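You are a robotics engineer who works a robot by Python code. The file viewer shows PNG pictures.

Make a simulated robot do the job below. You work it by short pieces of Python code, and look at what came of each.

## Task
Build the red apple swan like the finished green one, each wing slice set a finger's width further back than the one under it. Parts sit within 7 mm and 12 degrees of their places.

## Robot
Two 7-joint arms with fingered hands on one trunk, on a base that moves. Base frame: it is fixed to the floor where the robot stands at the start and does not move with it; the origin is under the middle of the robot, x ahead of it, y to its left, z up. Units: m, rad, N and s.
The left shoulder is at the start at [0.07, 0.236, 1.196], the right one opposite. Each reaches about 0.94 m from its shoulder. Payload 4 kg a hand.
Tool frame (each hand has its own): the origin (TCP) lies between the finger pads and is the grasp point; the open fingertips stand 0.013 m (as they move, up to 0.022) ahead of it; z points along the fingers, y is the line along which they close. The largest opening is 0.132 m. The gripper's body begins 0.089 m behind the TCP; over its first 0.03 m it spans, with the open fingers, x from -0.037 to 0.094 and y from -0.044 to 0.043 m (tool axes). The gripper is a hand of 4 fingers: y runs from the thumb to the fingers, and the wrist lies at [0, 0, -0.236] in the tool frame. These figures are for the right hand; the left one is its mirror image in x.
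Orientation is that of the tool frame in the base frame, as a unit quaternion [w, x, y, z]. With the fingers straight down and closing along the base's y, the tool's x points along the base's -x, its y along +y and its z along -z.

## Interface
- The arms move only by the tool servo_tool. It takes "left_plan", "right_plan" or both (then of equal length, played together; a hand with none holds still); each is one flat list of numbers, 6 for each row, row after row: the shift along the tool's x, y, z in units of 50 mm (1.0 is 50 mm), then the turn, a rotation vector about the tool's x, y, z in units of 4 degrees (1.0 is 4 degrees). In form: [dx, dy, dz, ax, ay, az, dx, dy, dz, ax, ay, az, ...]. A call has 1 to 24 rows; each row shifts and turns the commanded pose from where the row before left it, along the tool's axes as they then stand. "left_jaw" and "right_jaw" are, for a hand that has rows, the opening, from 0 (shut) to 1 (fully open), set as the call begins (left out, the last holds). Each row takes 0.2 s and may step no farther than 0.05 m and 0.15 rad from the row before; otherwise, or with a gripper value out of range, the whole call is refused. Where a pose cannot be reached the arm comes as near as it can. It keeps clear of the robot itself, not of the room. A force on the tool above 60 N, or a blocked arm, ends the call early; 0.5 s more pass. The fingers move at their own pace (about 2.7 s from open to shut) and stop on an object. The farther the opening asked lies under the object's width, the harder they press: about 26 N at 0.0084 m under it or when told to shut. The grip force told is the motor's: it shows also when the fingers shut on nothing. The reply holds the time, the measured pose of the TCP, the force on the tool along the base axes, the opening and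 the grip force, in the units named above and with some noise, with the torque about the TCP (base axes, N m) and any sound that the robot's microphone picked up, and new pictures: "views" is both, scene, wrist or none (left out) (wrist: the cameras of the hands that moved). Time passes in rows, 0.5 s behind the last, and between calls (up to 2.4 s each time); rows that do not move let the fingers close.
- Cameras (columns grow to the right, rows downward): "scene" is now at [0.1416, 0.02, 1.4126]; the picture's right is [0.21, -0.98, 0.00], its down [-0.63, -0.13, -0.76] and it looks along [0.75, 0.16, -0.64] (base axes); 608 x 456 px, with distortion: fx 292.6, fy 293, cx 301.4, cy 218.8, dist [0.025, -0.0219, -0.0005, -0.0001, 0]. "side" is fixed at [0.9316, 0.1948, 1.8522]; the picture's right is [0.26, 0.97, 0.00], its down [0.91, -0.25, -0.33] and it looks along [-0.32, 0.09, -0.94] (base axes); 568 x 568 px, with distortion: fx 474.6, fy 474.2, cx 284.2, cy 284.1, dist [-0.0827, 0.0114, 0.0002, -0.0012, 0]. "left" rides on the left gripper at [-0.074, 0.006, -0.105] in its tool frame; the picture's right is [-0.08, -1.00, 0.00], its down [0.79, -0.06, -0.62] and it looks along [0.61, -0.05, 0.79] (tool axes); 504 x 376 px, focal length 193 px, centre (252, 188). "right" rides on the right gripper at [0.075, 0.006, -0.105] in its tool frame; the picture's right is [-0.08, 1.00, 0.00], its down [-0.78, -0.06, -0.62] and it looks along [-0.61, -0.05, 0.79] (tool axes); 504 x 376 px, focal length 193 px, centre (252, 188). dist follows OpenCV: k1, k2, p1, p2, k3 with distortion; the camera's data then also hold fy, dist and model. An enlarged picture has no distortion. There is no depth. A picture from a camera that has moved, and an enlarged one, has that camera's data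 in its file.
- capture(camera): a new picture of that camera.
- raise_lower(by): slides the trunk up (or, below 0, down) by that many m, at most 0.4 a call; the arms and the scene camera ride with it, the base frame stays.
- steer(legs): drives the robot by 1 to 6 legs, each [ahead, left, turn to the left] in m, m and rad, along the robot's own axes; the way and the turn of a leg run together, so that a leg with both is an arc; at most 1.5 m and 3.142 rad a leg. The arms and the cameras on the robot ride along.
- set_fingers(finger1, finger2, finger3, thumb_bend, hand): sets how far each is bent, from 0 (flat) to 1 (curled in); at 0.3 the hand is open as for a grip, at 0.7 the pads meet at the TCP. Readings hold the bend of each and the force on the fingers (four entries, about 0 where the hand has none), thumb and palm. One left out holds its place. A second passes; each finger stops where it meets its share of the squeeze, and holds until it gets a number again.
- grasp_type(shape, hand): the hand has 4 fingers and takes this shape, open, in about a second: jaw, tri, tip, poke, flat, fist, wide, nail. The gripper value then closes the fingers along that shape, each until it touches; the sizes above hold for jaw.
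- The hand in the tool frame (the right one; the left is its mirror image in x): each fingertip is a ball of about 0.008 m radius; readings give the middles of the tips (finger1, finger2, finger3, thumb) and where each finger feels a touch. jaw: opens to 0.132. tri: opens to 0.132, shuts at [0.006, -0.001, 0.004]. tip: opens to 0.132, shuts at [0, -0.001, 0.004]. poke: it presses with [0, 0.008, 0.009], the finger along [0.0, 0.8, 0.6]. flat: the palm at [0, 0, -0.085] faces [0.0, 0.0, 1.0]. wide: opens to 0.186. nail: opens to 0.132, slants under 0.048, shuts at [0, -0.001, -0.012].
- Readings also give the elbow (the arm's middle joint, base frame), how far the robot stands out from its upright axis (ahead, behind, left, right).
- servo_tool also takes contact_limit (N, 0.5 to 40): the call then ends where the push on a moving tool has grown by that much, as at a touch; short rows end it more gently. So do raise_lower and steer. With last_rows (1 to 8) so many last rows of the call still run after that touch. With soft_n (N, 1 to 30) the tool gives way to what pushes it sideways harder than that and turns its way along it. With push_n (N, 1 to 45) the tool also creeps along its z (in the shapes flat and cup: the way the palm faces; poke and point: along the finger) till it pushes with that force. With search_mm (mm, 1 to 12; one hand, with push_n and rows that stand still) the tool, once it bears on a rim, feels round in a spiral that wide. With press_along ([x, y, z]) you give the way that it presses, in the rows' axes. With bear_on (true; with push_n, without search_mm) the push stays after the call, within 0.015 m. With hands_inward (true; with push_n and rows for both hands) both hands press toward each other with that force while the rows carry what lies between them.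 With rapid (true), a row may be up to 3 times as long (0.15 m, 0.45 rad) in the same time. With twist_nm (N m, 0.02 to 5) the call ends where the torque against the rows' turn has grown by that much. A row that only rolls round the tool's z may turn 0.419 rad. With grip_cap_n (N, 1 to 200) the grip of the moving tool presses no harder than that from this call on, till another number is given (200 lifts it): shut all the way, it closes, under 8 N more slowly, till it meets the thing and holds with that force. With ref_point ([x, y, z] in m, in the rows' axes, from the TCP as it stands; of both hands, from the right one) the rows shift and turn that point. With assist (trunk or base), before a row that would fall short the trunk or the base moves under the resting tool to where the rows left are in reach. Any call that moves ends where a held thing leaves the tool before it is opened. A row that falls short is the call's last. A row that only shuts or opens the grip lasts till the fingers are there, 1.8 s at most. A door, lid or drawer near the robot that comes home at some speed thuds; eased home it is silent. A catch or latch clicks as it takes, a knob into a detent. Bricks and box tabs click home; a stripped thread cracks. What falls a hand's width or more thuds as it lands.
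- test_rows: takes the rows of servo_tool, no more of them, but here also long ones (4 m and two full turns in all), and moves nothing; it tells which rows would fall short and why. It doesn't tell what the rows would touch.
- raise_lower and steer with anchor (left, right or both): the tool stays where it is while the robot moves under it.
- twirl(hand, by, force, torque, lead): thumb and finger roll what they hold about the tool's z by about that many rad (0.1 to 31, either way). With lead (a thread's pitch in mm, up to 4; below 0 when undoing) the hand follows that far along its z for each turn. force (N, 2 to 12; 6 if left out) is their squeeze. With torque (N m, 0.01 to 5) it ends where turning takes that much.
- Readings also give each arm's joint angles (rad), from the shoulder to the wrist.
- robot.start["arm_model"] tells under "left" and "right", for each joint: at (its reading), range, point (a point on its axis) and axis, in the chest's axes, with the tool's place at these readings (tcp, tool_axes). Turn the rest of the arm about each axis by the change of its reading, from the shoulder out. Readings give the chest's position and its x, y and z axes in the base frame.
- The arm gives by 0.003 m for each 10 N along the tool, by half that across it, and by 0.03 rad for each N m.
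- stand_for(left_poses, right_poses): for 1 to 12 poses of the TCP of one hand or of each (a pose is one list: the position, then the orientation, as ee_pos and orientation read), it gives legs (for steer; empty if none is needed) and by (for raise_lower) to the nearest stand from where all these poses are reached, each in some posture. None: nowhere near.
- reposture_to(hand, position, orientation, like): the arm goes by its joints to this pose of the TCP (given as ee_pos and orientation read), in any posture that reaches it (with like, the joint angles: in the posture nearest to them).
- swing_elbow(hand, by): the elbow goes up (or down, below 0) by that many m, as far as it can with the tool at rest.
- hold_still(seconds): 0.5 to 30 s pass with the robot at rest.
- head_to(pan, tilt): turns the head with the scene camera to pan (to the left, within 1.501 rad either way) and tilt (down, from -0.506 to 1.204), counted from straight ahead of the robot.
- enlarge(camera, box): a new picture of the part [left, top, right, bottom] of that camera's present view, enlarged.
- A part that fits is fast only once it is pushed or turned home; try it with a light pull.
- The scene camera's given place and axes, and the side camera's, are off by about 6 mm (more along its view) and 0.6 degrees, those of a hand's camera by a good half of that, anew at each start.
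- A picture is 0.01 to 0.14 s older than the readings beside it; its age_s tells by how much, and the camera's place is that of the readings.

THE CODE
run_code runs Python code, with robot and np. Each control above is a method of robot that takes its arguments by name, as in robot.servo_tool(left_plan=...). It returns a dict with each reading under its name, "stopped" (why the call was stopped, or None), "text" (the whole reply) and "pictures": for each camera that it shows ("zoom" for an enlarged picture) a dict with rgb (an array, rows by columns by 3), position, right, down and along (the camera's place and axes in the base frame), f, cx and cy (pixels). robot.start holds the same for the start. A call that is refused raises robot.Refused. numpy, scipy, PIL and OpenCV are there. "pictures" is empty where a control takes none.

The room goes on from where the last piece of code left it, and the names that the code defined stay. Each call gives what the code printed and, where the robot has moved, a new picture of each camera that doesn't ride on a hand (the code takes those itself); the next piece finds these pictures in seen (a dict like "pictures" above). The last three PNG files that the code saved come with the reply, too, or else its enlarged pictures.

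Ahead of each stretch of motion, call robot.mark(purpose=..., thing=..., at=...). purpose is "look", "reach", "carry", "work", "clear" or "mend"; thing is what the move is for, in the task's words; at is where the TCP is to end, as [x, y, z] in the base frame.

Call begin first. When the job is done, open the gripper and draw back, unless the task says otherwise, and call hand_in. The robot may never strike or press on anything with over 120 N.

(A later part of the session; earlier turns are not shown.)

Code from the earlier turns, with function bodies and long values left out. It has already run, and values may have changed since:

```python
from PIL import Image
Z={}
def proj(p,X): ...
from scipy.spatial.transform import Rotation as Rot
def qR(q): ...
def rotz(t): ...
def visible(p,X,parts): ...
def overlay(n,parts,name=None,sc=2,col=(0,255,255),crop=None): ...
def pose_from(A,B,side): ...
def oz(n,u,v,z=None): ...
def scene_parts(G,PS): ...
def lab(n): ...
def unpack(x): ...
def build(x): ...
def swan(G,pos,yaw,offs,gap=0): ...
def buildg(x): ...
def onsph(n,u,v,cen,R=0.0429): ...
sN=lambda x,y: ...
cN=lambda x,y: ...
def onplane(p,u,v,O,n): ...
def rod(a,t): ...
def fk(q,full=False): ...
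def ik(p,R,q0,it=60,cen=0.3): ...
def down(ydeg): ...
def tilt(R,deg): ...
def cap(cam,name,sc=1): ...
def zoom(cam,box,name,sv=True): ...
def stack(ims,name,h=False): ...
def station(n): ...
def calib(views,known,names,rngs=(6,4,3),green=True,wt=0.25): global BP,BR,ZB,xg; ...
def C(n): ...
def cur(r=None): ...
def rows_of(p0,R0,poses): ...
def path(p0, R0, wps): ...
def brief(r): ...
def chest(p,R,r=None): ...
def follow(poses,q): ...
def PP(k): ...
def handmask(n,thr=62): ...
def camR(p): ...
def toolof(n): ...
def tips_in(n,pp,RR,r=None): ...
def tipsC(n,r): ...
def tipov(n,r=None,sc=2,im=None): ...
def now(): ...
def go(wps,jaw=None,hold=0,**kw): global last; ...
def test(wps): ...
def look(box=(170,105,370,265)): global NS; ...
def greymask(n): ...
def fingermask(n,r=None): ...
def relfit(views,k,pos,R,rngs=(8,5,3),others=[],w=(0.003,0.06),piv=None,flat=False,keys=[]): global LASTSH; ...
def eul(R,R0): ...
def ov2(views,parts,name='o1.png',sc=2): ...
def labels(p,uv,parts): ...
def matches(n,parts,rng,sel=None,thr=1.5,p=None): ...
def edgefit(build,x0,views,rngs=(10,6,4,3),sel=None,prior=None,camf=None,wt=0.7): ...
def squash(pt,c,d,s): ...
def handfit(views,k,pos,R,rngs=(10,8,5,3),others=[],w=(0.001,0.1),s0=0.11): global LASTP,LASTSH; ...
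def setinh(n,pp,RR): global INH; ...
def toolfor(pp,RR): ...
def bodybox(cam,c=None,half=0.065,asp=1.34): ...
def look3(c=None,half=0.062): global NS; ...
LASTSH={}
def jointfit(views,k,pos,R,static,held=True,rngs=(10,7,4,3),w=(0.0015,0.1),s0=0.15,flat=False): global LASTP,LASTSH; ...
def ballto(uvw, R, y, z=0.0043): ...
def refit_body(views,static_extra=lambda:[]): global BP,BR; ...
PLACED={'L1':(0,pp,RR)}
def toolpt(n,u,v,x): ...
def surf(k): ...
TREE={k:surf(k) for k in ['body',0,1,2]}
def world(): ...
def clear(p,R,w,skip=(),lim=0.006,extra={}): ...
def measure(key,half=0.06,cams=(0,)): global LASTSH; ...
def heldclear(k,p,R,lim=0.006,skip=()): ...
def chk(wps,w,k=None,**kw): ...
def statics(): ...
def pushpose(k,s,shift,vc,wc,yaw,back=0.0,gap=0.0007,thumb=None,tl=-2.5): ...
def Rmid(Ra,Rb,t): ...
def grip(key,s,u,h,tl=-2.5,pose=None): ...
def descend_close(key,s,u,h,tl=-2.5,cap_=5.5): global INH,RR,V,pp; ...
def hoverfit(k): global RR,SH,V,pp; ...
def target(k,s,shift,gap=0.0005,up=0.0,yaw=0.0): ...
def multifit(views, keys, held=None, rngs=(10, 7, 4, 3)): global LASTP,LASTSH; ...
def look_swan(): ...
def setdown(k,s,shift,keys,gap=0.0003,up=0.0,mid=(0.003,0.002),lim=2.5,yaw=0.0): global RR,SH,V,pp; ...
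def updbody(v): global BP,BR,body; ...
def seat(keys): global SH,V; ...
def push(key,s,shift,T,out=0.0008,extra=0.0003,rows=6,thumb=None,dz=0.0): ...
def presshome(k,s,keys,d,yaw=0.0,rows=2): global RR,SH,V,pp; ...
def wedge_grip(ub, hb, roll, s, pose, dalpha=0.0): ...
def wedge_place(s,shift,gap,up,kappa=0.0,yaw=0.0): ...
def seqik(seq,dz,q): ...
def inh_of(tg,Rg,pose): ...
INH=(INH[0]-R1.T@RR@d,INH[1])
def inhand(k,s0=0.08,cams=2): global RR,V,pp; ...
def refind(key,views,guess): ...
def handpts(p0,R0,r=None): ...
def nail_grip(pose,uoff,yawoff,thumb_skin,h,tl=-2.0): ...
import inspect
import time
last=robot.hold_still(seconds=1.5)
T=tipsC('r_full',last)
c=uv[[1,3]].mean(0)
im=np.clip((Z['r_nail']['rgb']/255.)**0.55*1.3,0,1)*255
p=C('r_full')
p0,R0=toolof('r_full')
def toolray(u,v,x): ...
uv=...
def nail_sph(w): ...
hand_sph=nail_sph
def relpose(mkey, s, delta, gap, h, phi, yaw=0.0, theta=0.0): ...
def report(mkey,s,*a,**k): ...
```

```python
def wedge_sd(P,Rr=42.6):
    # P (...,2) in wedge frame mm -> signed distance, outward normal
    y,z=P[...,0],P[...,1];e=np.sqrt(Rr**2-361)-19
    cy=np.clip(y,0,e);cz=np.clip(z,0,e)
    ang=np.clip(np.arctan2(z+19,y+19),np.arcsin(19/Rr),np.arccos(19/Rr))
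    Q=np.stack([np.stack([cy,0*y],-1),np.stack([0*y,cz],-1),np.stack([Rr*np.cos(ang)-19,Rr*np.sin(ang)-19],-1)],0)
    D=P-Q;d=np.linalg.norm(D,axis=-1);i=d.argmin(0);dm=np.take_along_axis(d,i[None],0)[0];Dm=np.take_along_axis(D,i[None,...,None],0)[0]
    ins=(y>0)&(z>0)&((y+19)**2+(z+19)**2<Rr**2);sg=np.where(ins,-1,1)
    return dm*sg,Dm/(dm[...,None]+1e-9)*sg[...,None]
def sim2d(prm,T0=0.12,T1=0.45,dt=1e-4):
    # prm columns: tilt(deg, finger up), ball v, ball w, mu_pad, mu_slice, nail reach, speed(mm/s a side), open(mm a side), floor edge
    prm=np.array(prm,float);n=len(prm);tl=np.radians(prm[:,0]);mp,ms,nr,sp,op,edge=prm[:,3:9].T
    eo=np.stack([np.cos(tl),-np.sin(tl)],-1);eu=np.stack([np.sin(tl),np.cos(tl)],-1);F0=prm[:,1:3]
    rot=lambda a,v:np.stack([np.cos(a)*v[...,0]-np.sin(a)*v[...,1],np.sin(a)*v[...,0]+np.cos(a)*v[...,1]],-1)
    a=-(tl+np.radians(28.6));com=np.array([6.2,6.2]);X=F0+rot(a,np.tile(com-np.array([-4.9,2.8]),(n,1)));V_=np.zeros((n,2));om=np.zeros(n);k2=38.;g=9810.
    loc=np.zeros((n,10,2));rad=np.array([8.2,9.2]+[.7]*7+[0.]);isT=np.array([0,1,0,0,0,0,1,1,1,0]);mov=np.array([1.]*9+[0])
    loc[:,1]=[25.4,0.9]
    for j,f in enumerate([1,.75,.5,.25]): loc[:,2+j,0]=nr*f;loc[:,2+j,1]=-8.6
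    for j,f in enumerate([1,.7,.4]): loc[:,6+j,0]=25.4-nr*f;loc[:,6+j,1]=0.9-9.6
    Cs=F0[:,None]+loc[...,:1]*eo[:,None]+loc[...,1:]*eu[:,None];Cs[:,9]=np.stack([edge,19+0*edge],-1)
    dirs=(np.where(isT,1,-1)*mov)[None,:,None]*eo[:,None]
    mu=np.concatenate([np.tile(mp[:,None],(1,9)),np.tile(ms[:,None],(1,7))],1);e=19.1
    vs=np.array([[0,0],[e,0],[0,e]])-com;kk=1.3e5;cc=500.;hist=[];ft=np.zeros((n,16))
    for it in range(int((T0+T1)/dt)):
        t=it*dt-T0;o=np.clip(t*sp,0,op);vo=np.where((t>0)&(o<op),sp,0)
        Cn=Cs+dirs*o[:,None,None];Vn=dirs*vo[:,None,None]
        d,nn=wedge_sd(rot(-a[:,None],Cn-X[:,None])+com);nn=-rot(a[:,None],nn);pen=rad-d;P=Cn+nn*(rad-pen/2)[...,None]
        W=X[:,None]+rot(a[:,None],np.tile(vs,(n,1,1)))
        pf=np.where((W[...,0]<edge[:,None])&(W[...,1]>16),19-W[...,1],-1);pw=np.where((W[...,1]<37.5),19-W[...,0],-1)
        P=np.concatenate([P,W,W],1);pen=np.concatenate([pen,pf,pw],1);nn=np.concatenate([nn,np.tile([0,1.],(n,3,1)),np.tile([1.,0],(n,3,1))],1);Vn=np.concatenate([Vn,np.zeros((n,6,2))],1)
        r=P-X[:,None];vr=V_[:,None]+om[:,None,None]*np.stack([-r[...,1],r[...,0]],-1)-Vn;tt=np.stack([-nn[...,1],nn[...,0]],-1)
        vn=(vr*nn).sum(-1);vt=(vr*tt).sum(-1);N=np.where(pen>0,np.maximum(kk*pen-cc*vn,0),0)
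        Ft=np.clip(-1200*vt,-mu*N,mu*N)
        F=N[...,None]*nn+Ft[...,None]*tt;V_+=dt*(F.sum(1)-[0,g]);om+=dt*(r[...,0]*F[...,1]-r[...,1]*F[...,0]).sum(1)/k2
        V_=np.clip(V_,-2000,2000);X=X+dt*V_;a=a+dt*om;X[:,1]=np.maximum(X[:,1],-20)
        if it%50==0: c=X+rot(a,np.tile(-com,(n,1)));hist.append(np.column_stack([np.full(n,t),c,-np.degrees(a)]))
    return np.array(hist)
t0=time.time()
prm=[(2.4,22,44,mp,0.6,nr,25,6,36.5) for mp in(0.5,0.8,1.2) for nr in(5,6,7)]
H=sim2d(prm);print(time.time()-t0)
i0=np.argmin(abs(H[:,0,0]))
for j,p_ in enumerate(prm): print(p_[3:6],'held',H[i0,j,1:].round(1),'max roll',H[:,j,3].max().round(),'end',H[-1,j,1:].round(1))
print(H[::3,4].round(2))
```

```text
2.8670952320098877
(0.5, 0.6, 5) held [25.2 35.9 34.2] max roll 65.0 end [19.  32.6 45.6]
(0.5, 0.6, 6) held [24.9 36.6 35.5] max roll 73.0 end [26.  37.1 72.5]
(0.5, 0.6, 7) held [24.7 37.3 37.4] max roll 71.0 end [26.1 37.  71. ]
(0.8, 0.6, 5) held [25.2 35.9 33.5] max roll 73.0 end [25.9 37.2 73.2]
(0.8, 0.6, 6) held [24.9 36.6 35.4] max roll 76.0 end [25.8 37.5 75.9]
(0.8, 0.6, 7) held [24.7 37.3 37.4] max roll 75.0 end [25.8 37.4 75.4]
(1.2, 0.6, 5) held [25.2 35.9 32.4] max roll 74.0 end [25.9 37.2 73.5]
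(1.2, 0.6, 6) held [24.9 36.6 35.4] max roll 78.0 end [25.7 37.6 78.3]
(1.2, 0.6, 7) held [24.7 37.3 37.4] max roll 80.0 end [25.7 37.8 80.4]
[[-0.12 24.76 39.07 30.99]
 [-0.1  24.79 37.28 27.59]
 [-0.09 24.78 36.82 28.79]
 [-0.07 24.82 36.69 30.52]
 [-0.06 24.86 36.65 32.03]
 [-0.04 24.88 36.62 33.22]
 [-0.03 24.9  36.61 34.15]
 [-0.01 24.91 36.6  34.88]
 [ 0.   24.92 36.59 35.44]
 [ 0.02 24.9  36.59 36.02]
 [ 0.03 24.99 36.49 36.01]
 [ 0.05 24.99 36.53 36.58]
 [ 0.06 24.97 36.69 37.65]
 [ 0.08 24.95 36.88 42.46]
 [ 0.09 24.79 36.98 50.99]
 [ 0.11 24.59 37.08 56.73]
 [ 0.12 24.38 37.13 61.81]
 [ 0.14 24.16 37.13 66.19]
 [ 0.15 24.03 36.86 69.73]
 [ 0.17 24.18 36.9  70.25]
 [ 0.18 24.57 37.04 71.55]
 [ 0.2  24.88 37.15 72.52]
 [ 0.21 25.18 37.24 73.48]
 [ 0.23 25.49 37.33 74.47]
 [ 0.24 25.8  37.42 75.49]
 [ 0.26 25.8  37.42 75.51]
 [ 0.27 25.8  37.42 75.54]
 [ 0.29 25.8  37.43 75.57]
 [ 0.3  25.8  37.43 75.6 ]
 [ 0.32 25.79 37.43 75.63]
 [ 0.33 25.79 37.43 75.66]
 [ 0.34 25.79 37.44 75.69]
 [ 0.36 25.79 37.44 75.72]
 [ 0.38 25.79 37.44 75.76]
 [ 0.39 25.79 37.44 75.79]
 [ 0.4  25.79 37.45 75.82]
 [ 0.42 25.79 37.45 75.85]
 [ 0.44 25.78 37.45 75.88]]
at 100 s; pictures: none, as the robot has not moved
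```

```python
RS=42.9;RHO=np.sqrt(RS**2-361);HL=np.sqrt(RHO**2-361)
g_=np.random.default_rng(0).uniform([-34,0,0],[34,20,20],(400000,3));g_=g_[np.linalg.norm(g_+[0,19,19],axis=1)<RS];WC=g_.mean(0)*[0,1,1];q_=g_-WC;WI=np.eye(3)*(q_**2).sum(1).mean()-q_.T@q_/len(q_);WIi=np.linalg.inv(WI)
def seg_near(x,y):
    r=np.hypot(x,y+19)+1e-9;f=np.minimum(1,RHO/r);ax,ay=x*f,(y+19)*f-19;ok=ay>=0
    return np.where(ok,ax,np.clip(x,-HL,HL)),np.where(ok,ay,0)
def wsd(P):
    x,y,z=P[...,0],P[...,1],P[...,2];a,b=seg_near(x,y);Q0=np.stack([a,b,0*a],-1);a,b=seg_near(x,z);Q1=np.stack([a,0*a,b],-1)
    c=P+[0,19,19];r=np.linalg.norm(c,axis=-1,keepdims=True);Q2=c/r*RS-[0,19,19];bad=(Q2[...,1]<0)|(Q2[...,2]<0)
    D=P-np.stack([Q0,Q1,Q2]);d=np.linalg.norm(D,axis=-1);d[2][bad]=1e3;i=d.argmin(0);dm=np.take_along_axis(d,i[None],0)[0];Dm=np.take_along_axis(D,i[None,...,None],0)[0]
    sg=np.where((y>0)&(z>0)&(r[...,0]<RS),-1,1);return dm*sg,Dm/(dm[...,None]+1e-9)*sg[...,None]
th=np.linspace(-1,1,31)*np.arccos(19/RHO)
WP=np.vstack([np.column_stack([np.linspace(-HL,HL,15),np.zeros(15),np.zeros(15)]),np.column_stack([RHO*np.sin(th),RHO*np.cos(th)-19,0*th])[1:-1],np.column_stack([RHO*np.sin(th),0*th,RHO*np.cos(th)-19])[3:-3:4]])
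th2=np.linspace(-1,0.35,28)*np.arccos(19/RHO)
MPts=np.vstack([np.column_stack([RHO*np.sin(th2),RHO*np.cos(th2),19+0*th2]),np.column_stack([RHO*np.sin(th2),19+0*th2,RHO*np.cos(th2)])[:20:2]])
def sim3d(cases,T0=0.08,T1=0.6,dt=1.5e-4):
    # frame: middle slice's sphere (u forward, v outward, w up), mm. case: p,R (wedge), F,T (balls in wedge frame), nail depth/reach, mu's, opening, hand drift
    n=len(cases);A=lambda k:np.array([c[k] for c in cases],float)
    Rw=A('R');X=A('p')+Rw@WC;F=A('p')+np.einsum('nij,nj->ni',Rw,A('F'));T=A('p')+np.einsum('nij,nj->ni',Rw,A('T'))
    eo=T-F;eo/=np.linalg.norm(eo,axis=1,keepdims=True);ex=Rw[:,:,0]-eo*(Rw[:,:,0]*eo).sum(1,keepdims=True);ex/=np.linalg.norm(ex,axis=1,keepdims=True);eu=np.cross(ex,eo)
    nr,nd=A('nr')[:,None],A('nd')[:,None];Cs=[F,T];sg=[-1,1]
    for x in(-3.5,3.5):
        for f in(1,.8,.6,.4): Cs.append(F+x*ex+f*nr*eo-nd*eu);sg.append(-1)
        for f in(1,.6): Cs.append(T+x*ex-f*nr*eo-(nd+1)*eu);sg.append(1)
    Cs=np.stack(Cs,1);sg=np.array(sg);nh=len(sg);rad=np.array([8.2,9.2]+[.7]*(nh-2));dirs=sg[None,:,None]*eo[:,None]
    grp=np.concatenate([[0,1],np.where(sg[2:]<0,2,3),np.full(len(WP),4),np.full(len(MPts),5)]);GM=(grp[:,None]==grp[None,:]).astype(float)
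    mu=np.where(grp[None]<2,A('mp')[:,None],np.where(grp[None]<4,A('mn')[:,None],A('ms')[:,None]));op=A('op');Dv=A('dv');Dt=A('dT');D0=A('d0')
    V_=np.zeros((n,3));om=np.zeros((n,3));S=np.zeros((n,len(grp),3));kk=1.3e5;cc=450.;hist=[]
    for it in range(int((T0+T1)/dt)):
        t=it*dt-T0;o=np.clip(t*24.5,0,op);vo=np.where((t>0)&(o<op),24.5,0);tt=np.clip(t-D0,0,Dt)
        Cn=Cs+dirs*o[:,None,None]+(Dv*tt[:,None])[:,None];Vh=dirs*vo[:,None,None]+(Dv*((t>D0)&(t<D0+Dt))[:,None])[:,None]
        d,nn=wsd((Cn-X[:,None])@Rw+WC);n1=-nn@Rw.transpose(0,2,1);p1=rad-d;P1=Cn+n1*(rad-p1/2)[...,None]
        P2=X[:,None]+(WP-WC)@Rw.transpose(0,2,1);r2=np.linalg.norm(P2,axis=-1);pf=19-P2[...,2];pw=19-P2[...,1];ps=RS-r2;fl=pf>pw;pin=np.maximum(pf,pw)
        p2=np.where((pin<4),np.minimum(pin,ps),-1);n2=np.where((ps<pin)[...,None],P2/r2[...,None],np.where(fl[...,None],[0,0,1.],[0,1.,0]))
        L=(MPts-X[:,None])@Rw+WC;c=L+[0,19,19];rc=np.linalg.norm(c,axis=-1);pp3=np.stack([L[...,2],L[...,1],RS-rc]);i=pp3.argmin(0);p3=pp3.min(0)
        n3=np.where((i==0)[...,None],[0,0,1.],np.where((i==1)[...,None],[0,1.,0],-c/rc[...,None]))@Rw.transpose(0,2,1)
        pen=np.concatenate([p1,p2,p3],1);act=pen>0;cnt=np.maximum(act@GM,1);ii,jj=np.nonzero(act)
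        P=np.concatenate([P1,P2,np.broadcast_to(MPts,(n,)+MPts.shape)],1)[ii,jj];nn=np.concatenate([n1,n2,n3],1)[ii,jj];r=P-X[ii]
        vr=V_[ii]+np.cross(om[ii],r)-np.where((jj<nh)[:,None],Vh[ii,np.minimum(jj,nh-1)],0);vn=(vr*nn).sum(-1);vt=vr-vn[:,None]*nn;w_=1/cnt[ii,jj]
        N=np.maximum(kk*pen[ii,jj]-cc*vn,0)*w_;s=S[ii,jj]+vt*dt;s-=(s*nn).sum(-1,keepdims=True)*nn;Ft=-(2*kk*s+cc*vt)*w_[:,None];lim=mu[ii,jj]*N;f=np.minimum(1,lim/(np.linalg.norm(Ft,axis=-1)+1e-9));Ft*=f[:,None]
        s*=np.minimum(1,lim/(2*kk*w_*np.linalg.norm(s,axis=-1)+1e-9))[:,None];S[:]=0;S[ii,jj]=s
        Fc=N[:,None]*nn+Ft;Fs=np.zeros((n,3));Ts=np.zeros((n,3));np.add.at(Fs,ii,Fc);np.add.at(Ts,ii,np.cross(r,Fc))
        live=(X[:,2]>0)[:,None];V_=(V_+dt*(Fs-[0,0,9810.]))*live;ob=np.einsum('nji,nj->ni',Rw,om);tb=np.einsum('nji,nj->ni',Rw,Ts)
        om=(om+dt*np.einsum('nij,nj->ni',Rw,(tb-np.cross(ob,ob@WI))@WIi))*live;X=X+dt*V_;Rw=Rot.from_rotvec(om*dt).as_matrix()@Rw
        if it%60==0:
            o_=X-Rw@WC;hist.append(np.column_stack([np.full(n,t),o_-[0,19,19],np.degrees(np.arctan2(-Rw[:,2,1],Rw[:,2,2])),np.degrees(np.arcsin(-Rw[:,2,0])),np.degrees(np.arctan2(Rw[:,1,0],Rw[:,0,0]))]))
    return np.array(hist)
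def case(delta,gap,h,phi,theta=0,yaw=0,F=(-4.9,-4.9,2.8),T=(-7.2,16.8,15.8),nr=7,nd=8,mp=0.7,mn=0.5,ms=0.6,op=8,dv=(0,0,0),dT=0.3,d0=0.0):
    R=Rot.from_euler('ZYX',[yaw,theta,-phi],degrees=True).as_matrix();p=np.array([-delta,19+gap,19+h],float)
    return dict(p=p,R=R,F=F,T=T,nr=nr,nd=nd,mp=mp,mn=mn,ms=ms,op=op,dv=dv,dT=dT,d0=d0,rad=np.linalg.norm(p+R@np.array(F)))
def runs(lst,**kw):
    cs=[case(*a,**k) for a,k in lst];H=sim3d(cs,**kw);i0=np.argmin(abs(H[:,0,0]))
    for j,(a,k) in enumerate(lst): print(a,k,'rad %.1f'%cs[j]['rad'],'held',H[i0,j,1:].round(),'maxroll %.0f'%H[:,j,4].max(),'END',H[-1,j,1:].round(1))
    return H
np.set_printoptions(suppress=True,linewidth=200)
t0=time.time()
H=runs([(a,dict(nr=nr,nd=nd)) for a in [(13,4,19,35),(14,5,17,45),(15,7,16,50),(15,6,16,50,8,-5),(21,3,13.5,43)] for nr,nd in((6,8.5),(7,7.5),(8,8.5))]);print(time.time()-t0)
```

```text
(13, 4, 19, 35) {'nr': 6, 'nd': 8.5} rad 51.0 held [-13.   4.  18.  32.   1.   0.] maxroll 68 END [-34.3  12.7 -16.6  67.9 -42.9  18. ]
(13, 4, 19, 35) {'nr': 7, 'nd': 7.5} rad 51.0 held [-13.   4.  18.  34.   1.   0.] maxroll 76 END [-14.5   7.6  18.8  76.1   0.   12.7]
(13, 4, 19, 35) {'nr': 8, 'nd': 8.5} rad 51.0 held [-13.   4.  19.  35.   0.   0.] maxroll 60 END [-13.2  -0.   12.   38.3   3.3   0.7]
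(14, 5, 17, 45) {'nr': 6, 'nd': 8.5} rad 50.8 held [-14.   5.  16.  42.   1.   0.] maxroll 45 END [-17.5   3.4  -0.1  -0.   -0.1   2.4]
(14, 5, 17, 45) {'nr': 7, 'nd': 7.5} rad 50.8 held [-14.   5.  16.  44.   1.   0.] maxroll 79 END [-31.   12.1 -16.8  78.9 -63.2  21.5]
(14, 5, 17, 45) {'nr': 8, 'nd': 8.5} rad 50.8 held [-14.   5.  17.  45.   0.   0.] maxroll 54 END [-34.9  10.6 -19.5  36.8 -69.7  -6.6]
(15, 7, 16, 50) {'nr': 6, 'nd': 8.5} rad 51.6 held [-15.   7.  15.  47.   1.   0.] maxroll 55 END [-31.4  12.5 -18.6  54.6 -74.2  -4.7]
(15, 7, 16, 50) {'nr': 7, 'nd': 7.5} rad 51.6 held [-15.   7.  15.  49.   1.   0.] maxroll 55 END [-31.3  11.3 -18.9  51.8 -78.7  -8.3]
(15, 7, 16, 50) {'nr': 8, 'nd': 8.5} rad 51.6 held [-15.   7.  16.  50.   0.  -0.] maxroll 53 END [-31.8  12.  -18.6  52.8 -71.8  -6.2]
(15, 6, 16, 50, 8, -5) {'nr': 6, 'nd': 8.5} rad 51.5 held [-15.   6.  15.  47.   9.  -5.] maxroll 67 END [-37.5  11.  -17.9  66.7 -68.7   4.9]
(15, 6, 16, 50, 8, -5) {'nr': 7, 'nd': 7.5} rad 51.5 held [-15.   6.  15.  49.   9.  -5.] maxroll 71 END [-32.7  11.3 -18.5  71.  -81.2  43.2]
(15, 6, 16, 50, 8, -5) {'nr': 8, 'nd': 8.5} rad 51.5 held [-15.   6.  16.  50.   8.  -5.] maxroll 126 END [-31.7  11.7 -17.5 125.8 -79.3  88.3]
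(21, 3, 13.5, 43) {'nr': 6, 'nd': 8.5} rad 50.2 held [-21.   3.  12.  40.   1.   0.] maxroll 75 END [-35.8   6.8 -16.9  75.2 -60.3  27. ]
(21, 3, 13.5, 43) {'nr': 7, 'nd': 7.5} rad 50.2 held [-21.   3.  13.  42.   1.   0.] maxroll 50 END [-35.9   7.3 -19.   49.9 -84.9  18.6]
(21, 3, 13.5, 43) {'nr': 8, 'nd': 8.5} rad 50.2 held [-21.   3.  13.  43.   0.   0.] maxroll 43 END [ -36.7    6.6  -19.3  -73.1  -88.2 -119.4]
9.437703609466553
at 100 s; pictures: none, as the robot has not moved
```

```python
for j in (4,7,13):
    print(j);h=H[:,j];k=np.argmax(h[:,3]<-10);print(h[12:k+1:2].round(2))
```

```text
4
[[  0.03 -13.87   5.13  16.1   42.91   0.48   0.27]
 [  0.05 -13.86   5.22  15.82  42.13   0.48   0.3 ]
 [  0.06 -13.86   5.32  15.55  41.48   0.54   0.32]
 [  0.08 -13.84   5.36  15.47  41.89   0.25   0.34]
 [  0.1  -13.77   5.74  15.84  50.03  -0.44   0.16]
 [  0.12 -13.61   5.92  15.67  54.49  -0.34   0.97]
 [  0.14 -13.75   5.62  15.44  53.58  -1.51   1.8 ]
 [  0.15 -14.     5.51  15.31  53.41  -3.2    2.77]
 [  0.17 -14.51   5.26  15.    52.58  -5.66   3.32]
 [  0.19 -15.2    5.01  14.48  51.3   -8.86   3.63]
 [  0.21 -16.26   4.23  13.33  47.85 -13.51   3.02]
 [  0.23 -17.56   2.89  11.32  40.96 -19.55   1.01]
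 [  0.24 -18.5    1.95   7.09  24.5  -25.25  -2.44]
 [  0.26 -19.82   1.83   5.1   13.54 -23.15  -3.93]
 [  0.28 -20.95   1.75   4.87  19.04 -22.28  -2.54]
 [  0.3  -21.72   2.59   4.51  22.52 -19.18  -2.47]
 [  0.32 -22.19   3.73   3.35  20.22 -16.22  -2.92]
 [  0.33 -22.59   4.56   2.42  17.16 -14.3   -3.49]
 [  0.35 -22.76   4.73   2.34  17.11 -14.03  -4.  ]
 [  0.37 -22.85   4.76   2.36  17.4  -15.    -4.21]
 [  0.39 -22.91   4.8    2.5   18.54 -16.68  -3.92]
 [  0.41 -23.02   4.95   2.87  21.68 -18.77  -3.08]
 [  0.42 -23.24   5.24   3.45  26.73 -21.8   -1.71]
 [  0.44 -23.7    5.77   4.09  33.74 -26.39   0.21]
 [  0.46 -24.61   6.76   4.25  42.71 -32.65   2.95]
 [  0.48 -26.06   8.37   2.73  53.7  -40.03   7.06]
 [  0.5  -27.59   9.81  -2.16  61.77 -47.71  10.95]
 [  0.51 -29.38  11.04  -9.61  69.24 -56.77  15.54]]
7
[[  0.03 -14.87   7.05  15.09  47.9    0.5    0.24]
 [  0.05 -14.86   7.12  14.81  47.12   0.5    0.28]
 [  0.06 -14.86   7.2   14.54  46.51   0.56   0.29]
 [  0.08 -14.84   7.23  14.45  46.85   0.27   0.34]
 [  0.1  -14.75   7.67  14.63  53.08  -0.52   0.5 ]
 [  0.12 -15.23   7.81  14.21  53.82  -3.2    1.38]
 [  0.14 -16.5    7.97  13.43  54.63  -8.53   1.61]
 [  0.15 -18.54   7.88  11.35  53.06 -17.43   0.94]
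 [  0.17 -20.07   7.79   6.42  43.43 -28.26   0.4 ]
 [  0.19 -21.8    8.37   4.18  38.   -38.32   0.  ]
 [  0.21 -23.59   8.5    3.7   42.24 -46.02  -0.91]
 [  0.23 -25.42   8.85   2.11  46.2  -53.44  -2.23]
 [  0.24 -27.31   9.52  -1.37  48.89 -61.46  -3.58]
 [  0.26 -29.27  10.33  -7.98  51.26 -69.66  -5.16]]
13
[[  0.03 -20.87   3.16  12.61  40.91   0.48   0.28]
 [  0.05 -20.86   3.26  12.33  40.13   0.48   0.32]
 [  0.06 -20.86   3.37  12.06  39.47   0.53   0.34]
 [  0.08 -20.84   3.41  11.99  39.9    0.25   0.34]
 [  0.1  -20.73   3.85  12.13  43.23  -0.49   0.84]
 [  0.12 -21.22   4.01  11.86  44.28  -3.48   1.43]
 [  0.14 -22.18   4.24  11.28  45.24  -8.19   1.57]
 [  0.15 -23.84   3.99   9.37  42.97 -16.4    0.3 ]
 [  0.17 -25.53   3.63   5.37  34.64 -28.28  -2.45]
 [  0.19 -27.41   4.06   2.88  25.65 -42.25  -5.61]
 [  0.21 -30.19   4.6    0.25  24.01 -55.86  -9.22]
 [  0.23 -32.42   5.47  -5.19  22.74 -67.99  -9.8 ]
 [  0.24 -34.61   6.61 -13.2   30.18 -79.11  -1.42]]
at 100 s; pictures: none, as the robot has not moved
```

```python
src=inspect.getsource(sim3d)
src=src.replace("t=it*dt-T0;o=np.clip(t*24.5,0,op);vo=np.where((t>0)&(o<op),24.5,0);tt=np.clip(t-D0,0,Dt)","t=it*dt-T0;o=np.clip(t*24.5,0,op);vo=np.where((t>0)&(o<op),24.5,0);tt=np.clip(t-D0,0,Dt)")
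src=src.replace("Cn=Cs+dirs*o[:,None,None]+(Dv*tt[:,None])[:,None];Vh=dirs*vo[:,None,None]+(Dv*((t>D0)&(t<D0+Dt))[:,None])[:,None]",
 "Cn=Cs+dirs*o[:,None,None]+(Dv*tt[...,None]).sum(1)[:,None];Vh=dirs*vo[:,None,None]+(Dv*((t>D0)&(t<D0+Dt))[...,None]).sum(1)[:,None]")
src=src.replace("o_=X-Rw@WC;","o_=X-Rw@WC;cl=(msd(Cn)-rad).min(1);").replace("np.degrees(np.arctan2(Rw[:,1,0],Rw[:,0,0]))]","np.degrees(np.arctan2(Rw[:,1,0],Rw[:,0,0])),cl]")
def slab_sd(u,a,b):
    # slab 14<=a<=19 of the ball, b>0 side
    rho=np.hypot(u,b);r=np.sqrt(rho**2+a**2);an=np.clip(np.arctan2(a,rho),np.arcsin(14/RS),np.arcsin(19/RS));d=np.hypot(rho-RS*np.cos(an),a-RS*np.sin(an))
    d=np.where((a>19)&(rho<RHO),a-19,d);d=np.where((a<14)&(rho<40.55),14-a,d);return np.where((a>=14)&(a<=19)&(r<RS),np.maximum(r-RS,np.maximum(a-19,14-a)),d)
def msd(P): return np.minimum(slab_sd(P[...,0],P[...,1],P[...,2]),slab_sd(P[...,0],P[...,2],P[...,1]))
exec(src)
def case2(delta,rimv,up,phi,theta=0,yaw=0,moves=(),**k):
    c=case(delta,rimv-19-19.46*np.cos(np.radians(phi)),up+19.46*np.sin(np.radians(phi)),phi,theta,yaw,**k);m=list(moves)+[(9,1,(0,0,0))]*(3-len(moves))
    c['d0']=[a[0] for a in m];c['dT']=[a[1] for a in m];c['dv']=[np.array(a[2])/a[1] for a in m];return c
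def classify(e): return 'fall' if e[3]<-3 else 'flat' if abs(e[4])<4 and abs(e[5])<4 else 'lean' if e[2]<1 and e[4]<58 else 'stand'
def scan(lst,nrep=8,T1=0.8,seed=0,sd=0.7):
    rg=np.random.default_rng(seed);cs=[]
    for a,k in lst:
        for i in range(nrep):
            b=list(a);b[0]+=rg.normal()*sd;b[1]+=rg.normal()*sd;b[2]+=rg.normal()*sd*0.7
            cs.append(case2(*b,**{**dict(nr=rg.uniform(6,8.5),nd=rg.uniform(7.5,8.8),mp=rg.uniform(.5,1),mn=rg.uniform(.3,.8),ms=[.35,.5,.7,1.0][i%4]),**k}))
    H=sim3d(cs,T1=T1,T0=0.05)
    for j,(a,k) in enumerate(lst):
        E=H[-1,j*nrep:(j+1)*nrep];print(a,k,'clr %.1f'%np.median(H[:,j*nrep:(j+1)*nrep,7].min(0)),' '.join(f'{classify(e)}({e[1]:.0f},{e[4]:.0f})' if classify(e)!='fall' else 'FALL' for e in E))
    return H
t0=time.time()
H=scan([((d,rv,0.5,ph),dict(op=6)) for d in(10,12) for ph in(55,62) for rv in(32,34,35.5)]);print(time.time()-t0)
```

```text
(10, 32, 0.5, 55) {'op': 6} clr -3.2 lean(-10,39) lean(-10,47) lean(-9,48) lean(-10,46) flat(-10,1) lean(-10,49) stand(-10,49) lean(-10,50)
(10, 34, 0.5, 55) {'op': 6} clr -3.1 stand(-10,16) lean(-9,28) stand(-10,51) stand(-9,49) stand(-9,47) stand(-11,50) lean(-10,44) lean(-9,36)
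(10, 35.5, 0.5, 55) {'op': 6} clr -2.0 flat(-10,3) stand(-10,51) stand(-9,46) stand(-10,47) flat(-11,1) lean(-10,28) stand(-9,50) stand(-8,32)
(10, 32, 0.5, 62) {'op': 6} clr -2.2 lean(-9,48) stand(-10,54) lean(-10,48) lean(-11,45) lean(-9,29) lean(-10,47) lean(-10,49) lean(-10,44)
(10, 34, 0.5, 62) {'op': 6} clr -1.0 stand(-9,53) stand(-9,55) stand(-9,54) stand(-9,56) stand(-6,87) lean(-11,35) stand(-9,54) stand(-10,35)
(10, 35.5, 0.5, 62) {'op': 6} clr -0.2 stand(-9,53) lean(-10,36) stand(-9,53) stand(-7,83) stand(-8,55) stand(-10,55) stand(-10,46) stand(-10,16)
(12, 32, 0.5, 55) {'op': 6} clr -3.1 lean(-12,46) stand(-11,43) lean(-12,48) stand(-10,48) stand(-12,52) lean(-11,48) stand(-12,52) lean(-12,46)
(12, 34, 0.5, 55) {'op': 6} clr -2.6 stand(-11,47) lean(-12,33) stand(-12,49) stand(-11,48) lean(-10,18) stand(-11,46) stand(-11,48) stand(-11,47)
(12, 35.5, 0.5, 55) {'op': 6} clr -2.1 flat(-14,0) flat(-18,1) lean(-12,37) stand(-11,49) lean(-12,29) stand(-11,7) stand(-12,44) stand(-11,35)
(12, 32, 0.5, 62) {'op': 6} clr -1.1 stand(-12,54) lean(-13,41) stand(-12,55) lean(-11,45) lean(-12,29) stand(-9,85) stand(-8,84) lean(-12,43)
(12, 34, 0.5, 62) {'op': 6} clr -0.5 lean(-12,27) stand(-12,53) stand(-12,55) stand(-12,53) stand(-11,55) stand(-11,54) lean(-11,35) stand(-11,55)
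(12, 35.5, 0.5, 62) {'op': 6} clr 0.4 stand(-12,53) stand(-11,53) stand(-9,83) stand(-12,52) FALL stand(-12,48) stand(-13,56) stand(-13,45)
27.99158501625061
at 100 s; pictures: none, as the robot has not moved
```

```python
def guard(phi,d,lag=0.0):
    tl=np.radians(phi-30.9);return (lag,d/24.5,(0,-d*np.cos(tl),d*np.sin(tl)))
t0=time.time()
H=scan([((d,rv,up,ph),dict(op=9,moves=[guard(ph,9,lag)])) for d,rv,up,ph in[(12,33.5,2,60),(12,34.5,2,58),(12,33,1,65),(12,34,3.5,55)] for lag in(-0.04,0.0,0.1)]);print(time.time()-t0)
```

```text
(12, 33.5, 2, 60) {'op': 9, 'moves': [(-0.04, 0.3673469387755102, (0, np.float64(-7.863950007319187), np.float64(4.377018423811415)))]} clr 0.0 lean(-14,56) stand(-10,80) stand(-10,75) stand(-13,72) stand(-10,73) stand(-10,82) stand(-10,83) stand(-10,80)
(12, 33.5, 2, 60) {'op': 9, 'moves': [(0.0, 0.3673469387755102, (0, np.float64(-7.863950007319187), np.float64(4.377018423811415)))]} clr -0.3 flat(-14,-0) lean(-12,47) stand(-11,72) stand(-11,68) stand(-11,67) stand(-12,72) lean(-12,48) lean(-12,41)
(12, 33.5, 2, 60) {'op': 9, 'moves': [(0.1, 0.3673469387755102, (0, np.float64(-7.863950007319187), np.float64(4.377018423811415)))]} clr -0.3 lean(-12,35) lean(-11,52) lean(-11,42) lean(-12,50) lean(-11,32) lean(-11,48) lean(-11,50) lean(-10,38)
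(12, 34.5, 2, 58) {'op': 9, 'moves': [(-0.04, 0.3673469387755102, (0, np.float64(-8.01191524150014), np.float64(4.09990416510164)))]} clr -0.5 stand(-11,72) stand(-10,76) stand(-12,60) lean(-14,45) lean(-11,47) lean(-13,57) lean(-13,53) stand(-11,59)
(12, 34.5, 2, 58) {'op': 9, 'moves': [(0.0, 0.3673469387755102, (0, np.float64(-8.01191524150014), np.float64(4.09990416510164)))]} clr -0.3 stand(-12,60) lean(-11,53) lean(-11,56) lean(-11,53) stand(-11,68) lean(-13,50) stand(-11,67) lean(-12,45)
(12, 34.5, 2, 58) {'op': 9, 'moves': [(0.1, 0.3673469387755102, (0, np.float64(-8.01191524150014), np.float64(4.09990416510164)))]} clr -0.9 lean(-12,39) lean(-12,40) lean(-10,47) lean(-12,49) lean(-10,28) lean(-12,42) lean(-12,30) flat(-14,-0)
(12, 33, 1, 65) {'op': 9, 'moves': [(-0.04, 0.3673469387755102, (0, np.float64(-7.452543011602449), np.float64(5.045750951069175)))]} clr 0.5 lean(-13,57) stand(-9,76) lean(-13,57) stand(-9,82) stand(-10,93) stand(-9,82) stand(-9,85) stand(-10,80)
(12, 33, 1, 65) {'op': 9, 'moves': [(0.0, 0.3673469387755102, (0, np.float64(-7.452543011602449), np.float64(5.045750951069175)))]} clr 0.6 stand(-9,79) lean(-14,49) stand(-10,75) stand(-11,70) stand(-7,74) stand(-8,80) stand(-12,69) stand(-11,66)
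(12, 33, 1, 65) {'op': 9, 'moves': [(0.1, 0.3673469387755102, (0, np.float64(-7.452543011602449), np.float64(5.045750951069175)))]} clr 0.5 lean(-12,47) lean(-13,37) lean(-11,46) lean(-10,44) lean(-10,52) lean(-11,43) lean(-12,43) lean(-11,40)
(12, 34, 3.5, 55) {'op': 9, 'moves': [(-0.04, 0.3673469387755102, (0, np.float64(-8.215507595097385), np.float64(3.6749741434324643)))]} clr -0.1 stand(-10,77) lean(-13,57) stand(-12,70) stand(-12,60) stand(-11,74) stand(-10,81) stand(-9,78) stand(-12,70)
(12, 34, 3.5, 55) {'op': 9, 'moves': [(0.0, 0.3673469387755102, (0, np.float64(-8.215507595097385), np.float64(3.6749741434324643)))]} clr -0.4 stand(-12,71) stand(-12,60) stand(-12,68) stand(-13,60) stand(-11,59) lean(-11,57) lean(-12,50) stand(-11,68)
(12, 34, 3.5, 55) {'op': 9, 'moves': [(0.1, 0.3673469387755102, (0, np.float64(-8.215507595097385), np.float64(3.6749741434324643)))]} clr -0.6 stand(-11,61) lean(-11,49) lean(-12,50) lean(-12,39) flat(-11,-0) lean(-11,49) lean(-11,57) lean(-13,39)
28.40467405319214
at 100 s; pictures: none, as the robot has not moved
```

```python
def pushcase(phi,Tstart,moves,tl,delta=12,du=-1.0,**k):
    c=case(delta,0.02,19.46*np.sin(np.radians(phi))+0.02,phi,op=0,**k);T=np.array([-delta+du,*Tstart]);F=T+45*np.array([0,-np.cos(np.radians(tl)),np.sin(np.radians(tl))])
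    c['T']=(T-c['p'])@c['R'];c['F']=(F-c['p'])@c['R'];m=list(moves)+[(9,1,(0,0,0))]*(3-len(moves))
    c['d0']=[a[0] for a in m];c['dT']=[a[1] for a in m];c['dv']=[np.array(a[2])/a[1] for a in m];return c
def endv(w,tl,nr=7,nd=9,pen=0.5):
    t=np.radians(tl);N=np.array([-nr*np.cos(t)-nd*np.sin(t),nr*np.sin(t)-nd*np.cos(t)])
    return max(np.sqrt((52.1-pen)**2-w*w),np.sqrt((43.6-pen)**2-(w+N[1])**2-6)-N[0])
cs=[];lab=[]
for tl in(28,10):
  for w0,w1 in((33,33),(37,37),(41,41),(37,32),(43,37)):
    for ph,ms in((35,.7),(48,.5),(48,1.0),(55,.7)):
        v1=endv(w1,tl);cs.append(pushcase(ph,(51,w0),[(0,0.5,(0,v1-51,w1-w0)),(0.55,0.2,(0,5,3))],tl,ms=ms));lab.append((tl,w0,w1,round(v1,1),ph,ms))
H=sim3d(cs,T0=0.02,T1=0.9);i1=np.argmin(abs(H[:,0,0]-0.53))
for j,l in enumerate(lab): print(l,'pressed',H[i1,j,1:7].round(),'END',H[-1,j,1:7].round(1),'clr',H[:,j,7].min().round(1))
```

```text
(28, 33, 33, np.float64(42.8), 35, 0.7) pressed [-12.  -2.  11.  35.   0.   1.] END [-12.1  -0.1   7.7  24.3  -1.5   0.2] clr 3.6
(28, 33, 33, np.float64(42.8), 48, 0.5) pressed [-12.  -1.  14.  48.  -1.   1.] END [-11.8  -0.1  12.6  41.7  -0.9   0.1] clr 3.6
(28, 33, 33, np.float64(42.8), 48, 1.0) pressed [-12.  -1.  15.  50.   1.   0.] END [-11.9  -0.   13.5  44.6   0.9   0.2] clr 3.6
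(28, 33, 33, np.float64(42.8), 55, 0.7) pressed [-12.  -1.  16.  57.   0.   1.] END [-12.1  -0.1  15.2  52.6   0.5   0.3] clr 3.6
(28, 37, 37, np.float64(38.8), 35, 0.7) pressed [-12.  -3.  10.  30.  -0.   2.] END [-11.8  -0.6  10.2  21.4  -0.8   0.9] clr 7.5
(28, 37, 37, np.float64(38.8), 48, 0.5) pressed [-11.  -4.  14.  45.  -2.   3.] END [-11.5  -1.1  13.3  34.4  -2.1   1.9] clr 7.5
(28, 37, 37, np.float64(38.8), 48, 1.0) pressed [-12.  -4.  14.  46.  -1.   2.] END [-11.7  -1.2  13.5  35.1  -2.3   1.8] clr 7.5
(28, 37, 37, np.float64(38.8), 55, 0.7) pressed [-11.  -4.  15.  54.  -2.   3.] END [-11.6  -1.3  15.6  44.2  -0.6   2.4] clr 7.5
(28, 41, 41, np.float64(33.4), 35, 0.7) pressed [-12.   0.  -0.  -1.  -0.   0.] END [-12.1   0.2  -0.1  -0.1  -0.    0. ] clr 3.3
(28, 41, 41, np.float64(33.4), 48, 0.5) pressed [-12.   0.  -0.  -1.  -0.   0.] END [-11.8   0.1  -0.1  -0.1  -0.    0.1] clr 3.3
(28, 41, 41, np.float64(33.4), 48, 1.0) pressed [-10.  -5.  10.  26.  -9.   8.] END [-12.6  -0.3   5.9   7.5  10.4   5.6] clr 3.3
(28, 41, 41, np.float64(33.4), 55, 0.7) pressed [-11.  -7.   9.  28.  -7.   2.] END [-10.5   2.2  -0.1  -0.1  -0.    4. ] clr 3.3
(28, 37, 32, np.float64(43.6), 35, 0.7) pressed [-12.  -1.  10.  37.  -1.   1.] END [-12.   -0.3  11.3  36.8  -4.3   3.4] clr 5.6
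(28, 37, 32, np.float64(43.6), 48, 0.5) pressed [-12.  -1.  14.  52.  -1.   1.] END [-12.   -0.1  14.3  48.5  -1.6   0.5] clr 5.6
(28, 37, 32, np.float64(43.6), 48, 1.0) pressed [-12.  -1.  14.  52.  -0.   0.] END [-12.   -0.3  14.2  49.9  -1.1   1.2] clr 5.6
(28, 37, 32, np.float64(43.6), 55, 0.7) pressed [-12.  -1.  16.  57.  -0.   1.] END [-12.   -0.3  16.   57.1  -1.1   2.3] clr 5.6
(28, 43, 37, np.float64(38.8), 35, 0.7) pressed [-12.  -2.   6.  22.  -1.   2.] END [-11.7  -0.3   6.9  21.8   0.5   1.1] clr 8.7
(28, 43, 37, np.float64(38.8), 48, 0.5) pressed [-12.  -4.  11.  44.  -3.   2.] END [-11.5  -1.   11.3  37.2  -3.4   1.8] clr 8.7
(28, 43, 37, np.float64(38.8), 48, 1.0) pressed [-12.  -4.  12.  48.  -3.   1.] END [-11.8  -1.4  13.5  45.2  -2.1   1.8] clr 8.7
(28, 43, 37, np.float64(38.8), 55, 0.7) pressed [-12.  -5.  14.  51.  -3.   0.] END [-11.8  -1.2  13.8  42.   -3.7   1.5] clr 8.7
(10, 33, 33, np.float64(43.2), 35, 0.7) pressed [-12.  -1.  11.  34.  -0.   1.] END [-12.   -0.1  10.5  33.6   0.3   0.2] clr -0.5
(10, 33, 33, np.float64(43.2), 48, 0.5) pressed [-12.  -1.  14.  46.  -1.   1.] END [-11.9  -0.1  13.2  43.5   0.    0.2] clr -0.5
(10, 33, 33, np.float64(43.2), 48, 1.0) pressed [-12.  -0.  14.  47.  -0.   0.] END [-12.   -0.   13.7  45.6  -0.    0.2] clr -0.5
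(10, 33, 33, np.float64(43.2), 55, 0.7) pressed [-12.  -1.  16.  54.  -0.   1.] END [-12.   -0.   15.3  53.1  -0.2   0.1] clr -0.5
(10, 37, 37, np.float64(39.9), 35, 0.7) pressed [-12.  -2.  11.  33.  -0.   2.] END [-12.2  -0.1   7.7  24.5  -1.9   0.1] clr 1.1
(10, 37, 37, np.float64(39.9), 48, 0.5) pressed [-12.  -3.  14.  46.  -1.   2.] END [-11.6  -0.1  11.5  37.4  -0.8   0.1] clr 1.1
(10, 37, 37, np.float64(39.9), 48, 1.0) pressed [-12.  -3.  14.  47.  -0.   2.] END [-11.7  -0.   12.2  39.9  -0.5   0.1] clr 1.1
(10, 37, 37, np.float64(39.9), 55, 0.7) pressed [-12.  -3.  15.  53.  -1.   2.] END [-12.2  -0.   14.3  48.    1.4   0.4] clr 1.1
(10, 41, 41, np.float64(35.6), 35, 0.7) pressed [-12.  -3.  10.  25.  -1.   2.] END [-11.7  -0.9   9.9  19.7  -0.9   1.3] clr 1.1
(10, 41, 41, np.float64(35.6), 48, 0.5) pressed [-12.  -2.   6.  12.   9.   5.] END [-12.6   0.1   6.9  12.8  11.    1.8] clr 1.1
(10, 41, 41, np.float64(35.6), 48, 1.0) pressed [-11.  -4.  12.  37.  -6.   5.] END [-11.2  -1.3  11.8  28.8  -6.9   1.6] clr 1.1
(10, 41, 41, np.float64(35.6), 55, 0.7) pressed [-11.  -6.  11.  38.  -4.   2.] END [-10.9  -1.1  11.   27.1  -4.7   2.4] clr 1.1
(10, 37, 32, np.float64(43.9), 35, 0.7) pressed [-12.  -0.  11.  35.  -0.   0.] END [-12.   -0.1  10.6  34.1  -0.2   0.2] clr 1.1
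(10, 37, 32, np.float64(43.9), 48, 0.5) pressed [-12.  -0.  14.  47.  -0.   1.] END [-11.9  -0.1  14.1  47.4  -0.1   0.3] clr 1.1
(10, 37, 32, np.float64(43.9), 48, 1.0) pressed [-12.  -0.  14.  48.  -0.   0.] END [-12.   -0.1  14.1  47.5  -0.1   0.3] clr 1.1
(10, 37, 32, np.float64(43.9), 55, 0.7) pressed [-12.  -0.  16.  55.  -0.   0.] END [-12.   -0.   15.7  54.7  -0.2   0.3] clr 1.1
(10, 43, 37, np.float64(39.9), 35, 0.7) pressed [-12.  -2.  10.  35.  -1.   1.] END [-11.9  -0.4  10.4  33.7  -0.5   1.2] clr 2.2
(10, 43, 37, np.float64(39.9), 48, 0.5) pressed [-12.  -3.  13.  49.  -1.   1.] END [-11.8  -0.1  13.1  43.2  -0.5   0.2] clr 2.2
(10, 43, 37, np.float64(39.9), 48, 1.0) pressed [-12.  -3.  13.  49.  -2.   1.] END [-11.9  -0.5  14.3  49.4  -4.3   4. ] clr 2.2
(10, 43, 37, np.float64(39.9), 55, 0.7) pressed [-12.  -3.  14.  55.  -2.   2.] END [-11.7  -0.2  14.9  51.5  -6.7   5.7] clr 2.2
at 100 s; pictures: none, as the robot has not moved
```

```python
t0=time.time()
lst=[((12,rv,up,ph),dict(op=9,moves=[(0.18,0.25,(0,-6,3))])) for ph in(52,57,62) for rv,up in((33,3),(34.5,3),(35.5,3),(34.5,4.5))]
H=scan(lst,seed=1);print(time.time()-t0)
p,R=report('M2',-1,0.0115,0.005,0.0195,58)
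print(p,R[:,2],np.degrees(np.arctan2(R[1,1],R[0,1])))
print(clear(p,R,0.025,lim=0.02))
```

```text
(12, 33, 3, 52) {'op': 9, 'moves': [(0.18, 0.25, (0, -6, 3))]} clr -1.8 lean(-12,44) lean(-12,48) lean(-11,45) lean(-12,47) lean(-13,53) lean(-13,38) lean(-12,51) lean(-11,45)
(12, 34.5, 3, 52) {'op': 9, 'moves': [(0.18, 0.25, (0, -6, 3))]} clr -1.8 lean(-13,33) lean(-10,45) lean(-12,41) lean(-11,35) lean(-12,32) lean(-12,43) lean(-11,40) lean(-12,38)
(12, 35.5, 3, 52) {'op': 9, 'moves': [(0.18, 0.25, (0, -6, 3))]} clr -1.4 lean(-12,32) lean(-13,24) lean(-12,28) lean(-11,40) lean(-13,27) lean(-12,32) lean(-14,29) lean(-12,29)
(12, 34.5, 4.5, 52) {'op': 9, 'moves': [(0.18, 0.25, (0, -6, 3))]} clr -0.4 lean(-13,45) lean(-13,50) lean(-13,45) lean(-11,45) lean(-10,45) lean(-15,34) stand(-12,71) lean(-11,53)
(12, 33, 3, 57) {'op': 9, 'moves': [(0.18, 0.25, (0, -6, 3))]} clr -0.4 lean(-14,34) lean(-10,55) lean(-14,47) stand(-11,70) lean(-12,39) lean(-13,41) lean(-12,41) lean(-11,51)
(12, 34.5, 3, 57) {'op': 9, 'moves': [(0.18, 0.25, (0, -6, 3))]} clr 0.4 flat(-16,-0) lean(-12,40) lean(-13,33) flat(-14,-0) flat(-11,-0) lean(-14,29) lean(-10,53) lean(-12,40)
(12, 35.5, 3, 57) {'op': 9, 'moves': [(0.18, 0.25, (0, -6, 3))]} clr 0.6 flat(-16,0) lean(-9,36) lean(-14,24) flat(-15,-0) lean(-12,29) lean(-12,41) lean(-12,43) flat(-14,-0)
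(12, 34.5, 4.5, 57) {'op': 9, 'moves': [(0.18, 0.25, (0, -6, 3))]} clr 1.6 stand(-10,72) lean(-13,51) stand(-11,73) lean(-13,49) lean(-13,29) lean(-12,47) lean(-15,34) lean(-12,44)
(12, 33, 3, 62) {'op': 9, 'moves': [(0.18, 0.25, (0, -6, 3))]} clr 1.3 lean(-14,34) lean(-14,41) stand(-11,71) lean(-11,49) stand(-8,79) lean(-13,43) stand(-9,77) lean(-15,41)
(12, 34.5, 3, 62) {'op': 9, 'moves': [(0.18, 0.25, (0, -6, 3))]} clr 1.5 stand(-10,70) stand(-11,78) lean(-15,38) lean(-11,41) stand(-9,77) flat(-12,-0) lean(-11,39) lean(-11,39)
(12, 35.5, 3, 62) {'op': 9, 'moves': [(0.18, 0.25, (0, -6, 3))]} clr 2.6 stand(-11,71) lean(-12,24) lean(-13,18) lean(-11,40) stand(-9,77) flat(-13,-0) lean(-11,41) stand(-11,78)
(12, 34.5, 4.5, 62) {'op': 9, 'moves': [(0.18, 0.25, (0, -6, 3))]} clr 2.9 FALL stand(-10,75) lean(-12,49) lean(-13,37) stand(-9,85) stand(-8,73) stand(-9,78) stand(-11,74)
31.901063680648804
(0.0115, 0.005, 0.0195, 58) {} tilt 29.0 
   shut {'M2': ('fnail', np.float64(0.1))} 
   open {'M2': ('fnail', np.float64(-0.4))} 
   held {'M2': np.float64(3.1)}
[0.6814 0.2009 0.8648] [-0.4879 -0.0567 -0.8711] 175.96868150975914
{'body': ('fnail', np.float64(12.1)), 'L2': ('fnail', np.float64(5.5)), 'M2': ('fnail', np.float64(-0.3)), 'board': ('tknk', np.float64(16.4))}
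at 100 s; pictures: none, as the robot has not moved
```

```python
def rimpose(mkey,s,delta,rimv,up,phi,yaw=0.0,theta=0.0):
    return relpose(mkey,s,delta,rimv-0.019-0.01946*np.cos(np.radians(phi)),up+0.01946*np.sin(np.radians(phi)),phi,yaw,theta)
ph_,Rh=toolfor(*rimpose('M2',-1,0.012,0.038,0.008,57))
p1,R1=now()
wps=[(np.array([0.835,0.105,0.862]),Rmid(R1,Rh,0.25),4),(np.array([0.765,0.185,0.880]),Rmid(R1,Rh,0.68),6),(ph_+[0.022,0.002,0.004],Rmid(R1,Rh,0.95),4),(ph_,Rh,3)]
chk(wps,0.007,2,lim=0.03);test(wps)
print(np.abs(np.array(rows_of(p1,R1,path(p1,R1,wps))).reshape(-1,6)).max(0))
```

```text
clearance {'board': ('tnail', 12.6, 0), 'g': ('s3tip', 25.5, 4), 'g10': ('s3tip', 25.4, 5), 'gneck': ('s3tip', 22.7, 4), 'g11': ('s3tip', 26.8, 5), 'g12': ('s3tip', 29.5, 6), 'M2': ('fnail', 5.4, 16), 'L2': ('fnail', 12.8, 16), 'body': ('fnail', 20.2, 16), 'L1': ('fknk', 29.0, 16)}
every row is in reach
right fingertips at the last pose, as now bent (base frame): [[0.612, 0.183, 0.909], [0.681, 0.202, 0.884], [0.612, 0.229, 0.906], [0.704, 0.201, 0.874]]
[0.3974 0.2712 0.1492 0.4149 0.4022 1.7138]
at 100 s; pictures: scene, side
```

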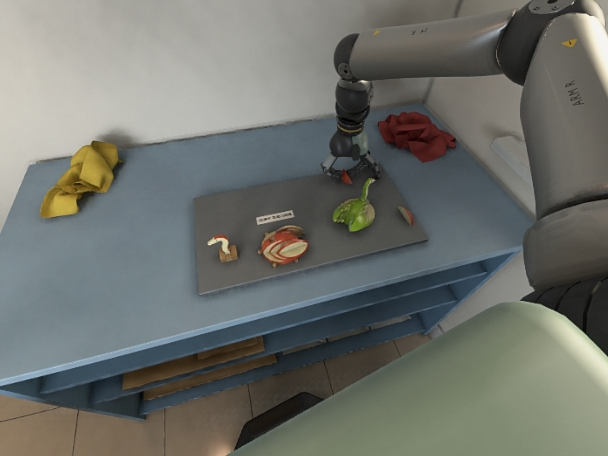

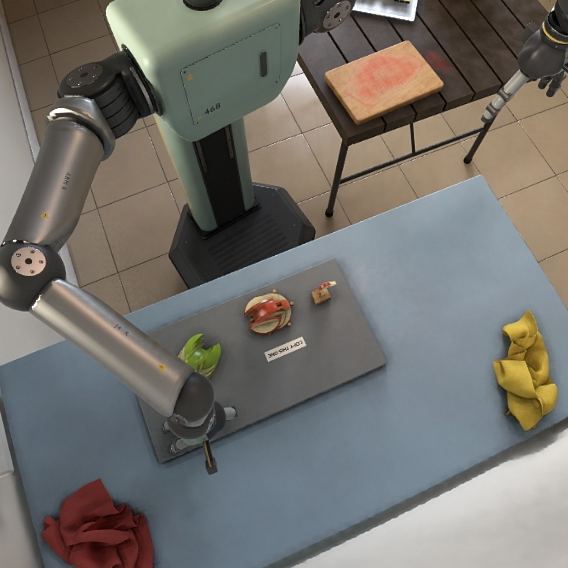

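```python
robot.mark(purpose='carry',thing='small red wing slice',at=[float(x) for x in ph_.round(3)])
go(wps)
V=look_swan();updbody(V[2]);p1,R1=toolof(V[0])
pp,RR=multifit(V,['M2','M1'],(2,p1+R1@INH[0],R1@INH[1]));ov2(V[:2],LASTP);SH=LASTSH[V[0]]
print(tips_in(V[0],pp-SH,RR).round(1),SH*1000)
```

```text
t 104.5 stop None p [0.6839 0.2016 0.8689] yaw 175.7 z [-0.473  -0.0503 -0.8796] F [0.1, 0.0, -0.4] w 0.0057 gf 4.9
  tips [0.0002, 0.0103, -0.0114] [0.0002, -0.0136, -0.0137] ff [0.1, 4.5, 0.0, 0.0, 3.6, 0.1] q [1.854, 0.412, -2.232, 1.412, -1.309, 0.791, -0.335]
   ["right joints allow a turn about the tool's z of: [3.316, -2.793]"] ['right_touch: [-, [-0.001, 0.0045, -0.0069], -, [-0.0006, -0.0079, -0.007]]']
  err mm [-0.7 -1.1  0.3] deg [ 0.14  0.02 -0.36]
Traceback (most recent call last):
  File "code53", line 4, in updbody
    x=refit_body([v],lambda:[part(G,*q) for q in PLACED.values()]);B0=BP;BP=BP+np.array([x[0],x[1],0]);dR=rotz(x[2]);BR=dR@BR;PS['body'][1:]=[BP[0],BP[1],np.arctan2(BR[1,0],BR[0,0])];body=part(G,'body',BP,BR)
  File "code36", line 14, in refit_body
    x=edgefit(build,np.zeros(3),views,rngs=(6,4,3),sel=[0],prior=lambda x:x/np.array([.003,.003,.05]))
  File "code30", line 37, in edgefit
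    parts=build(x);M={n:matches(n,parts,rng,sel,p=cf(x,n)) for n in views};s=max(0.7,rng/4)
                        ~~~~~~~^^^^^^^^^^^^^^^^^^^^^^^^^^^
  File "code30", line 12, in matches
    p=p or C(n);I=lab(n);H,W=I.shape[:2];out=[]
                  ~~~^^^
TypeError: 'list' object is not callable
at 105 s; pictures: scene, side, 615_zoom.png, 617_zoom.png, 620_zoom.png
```

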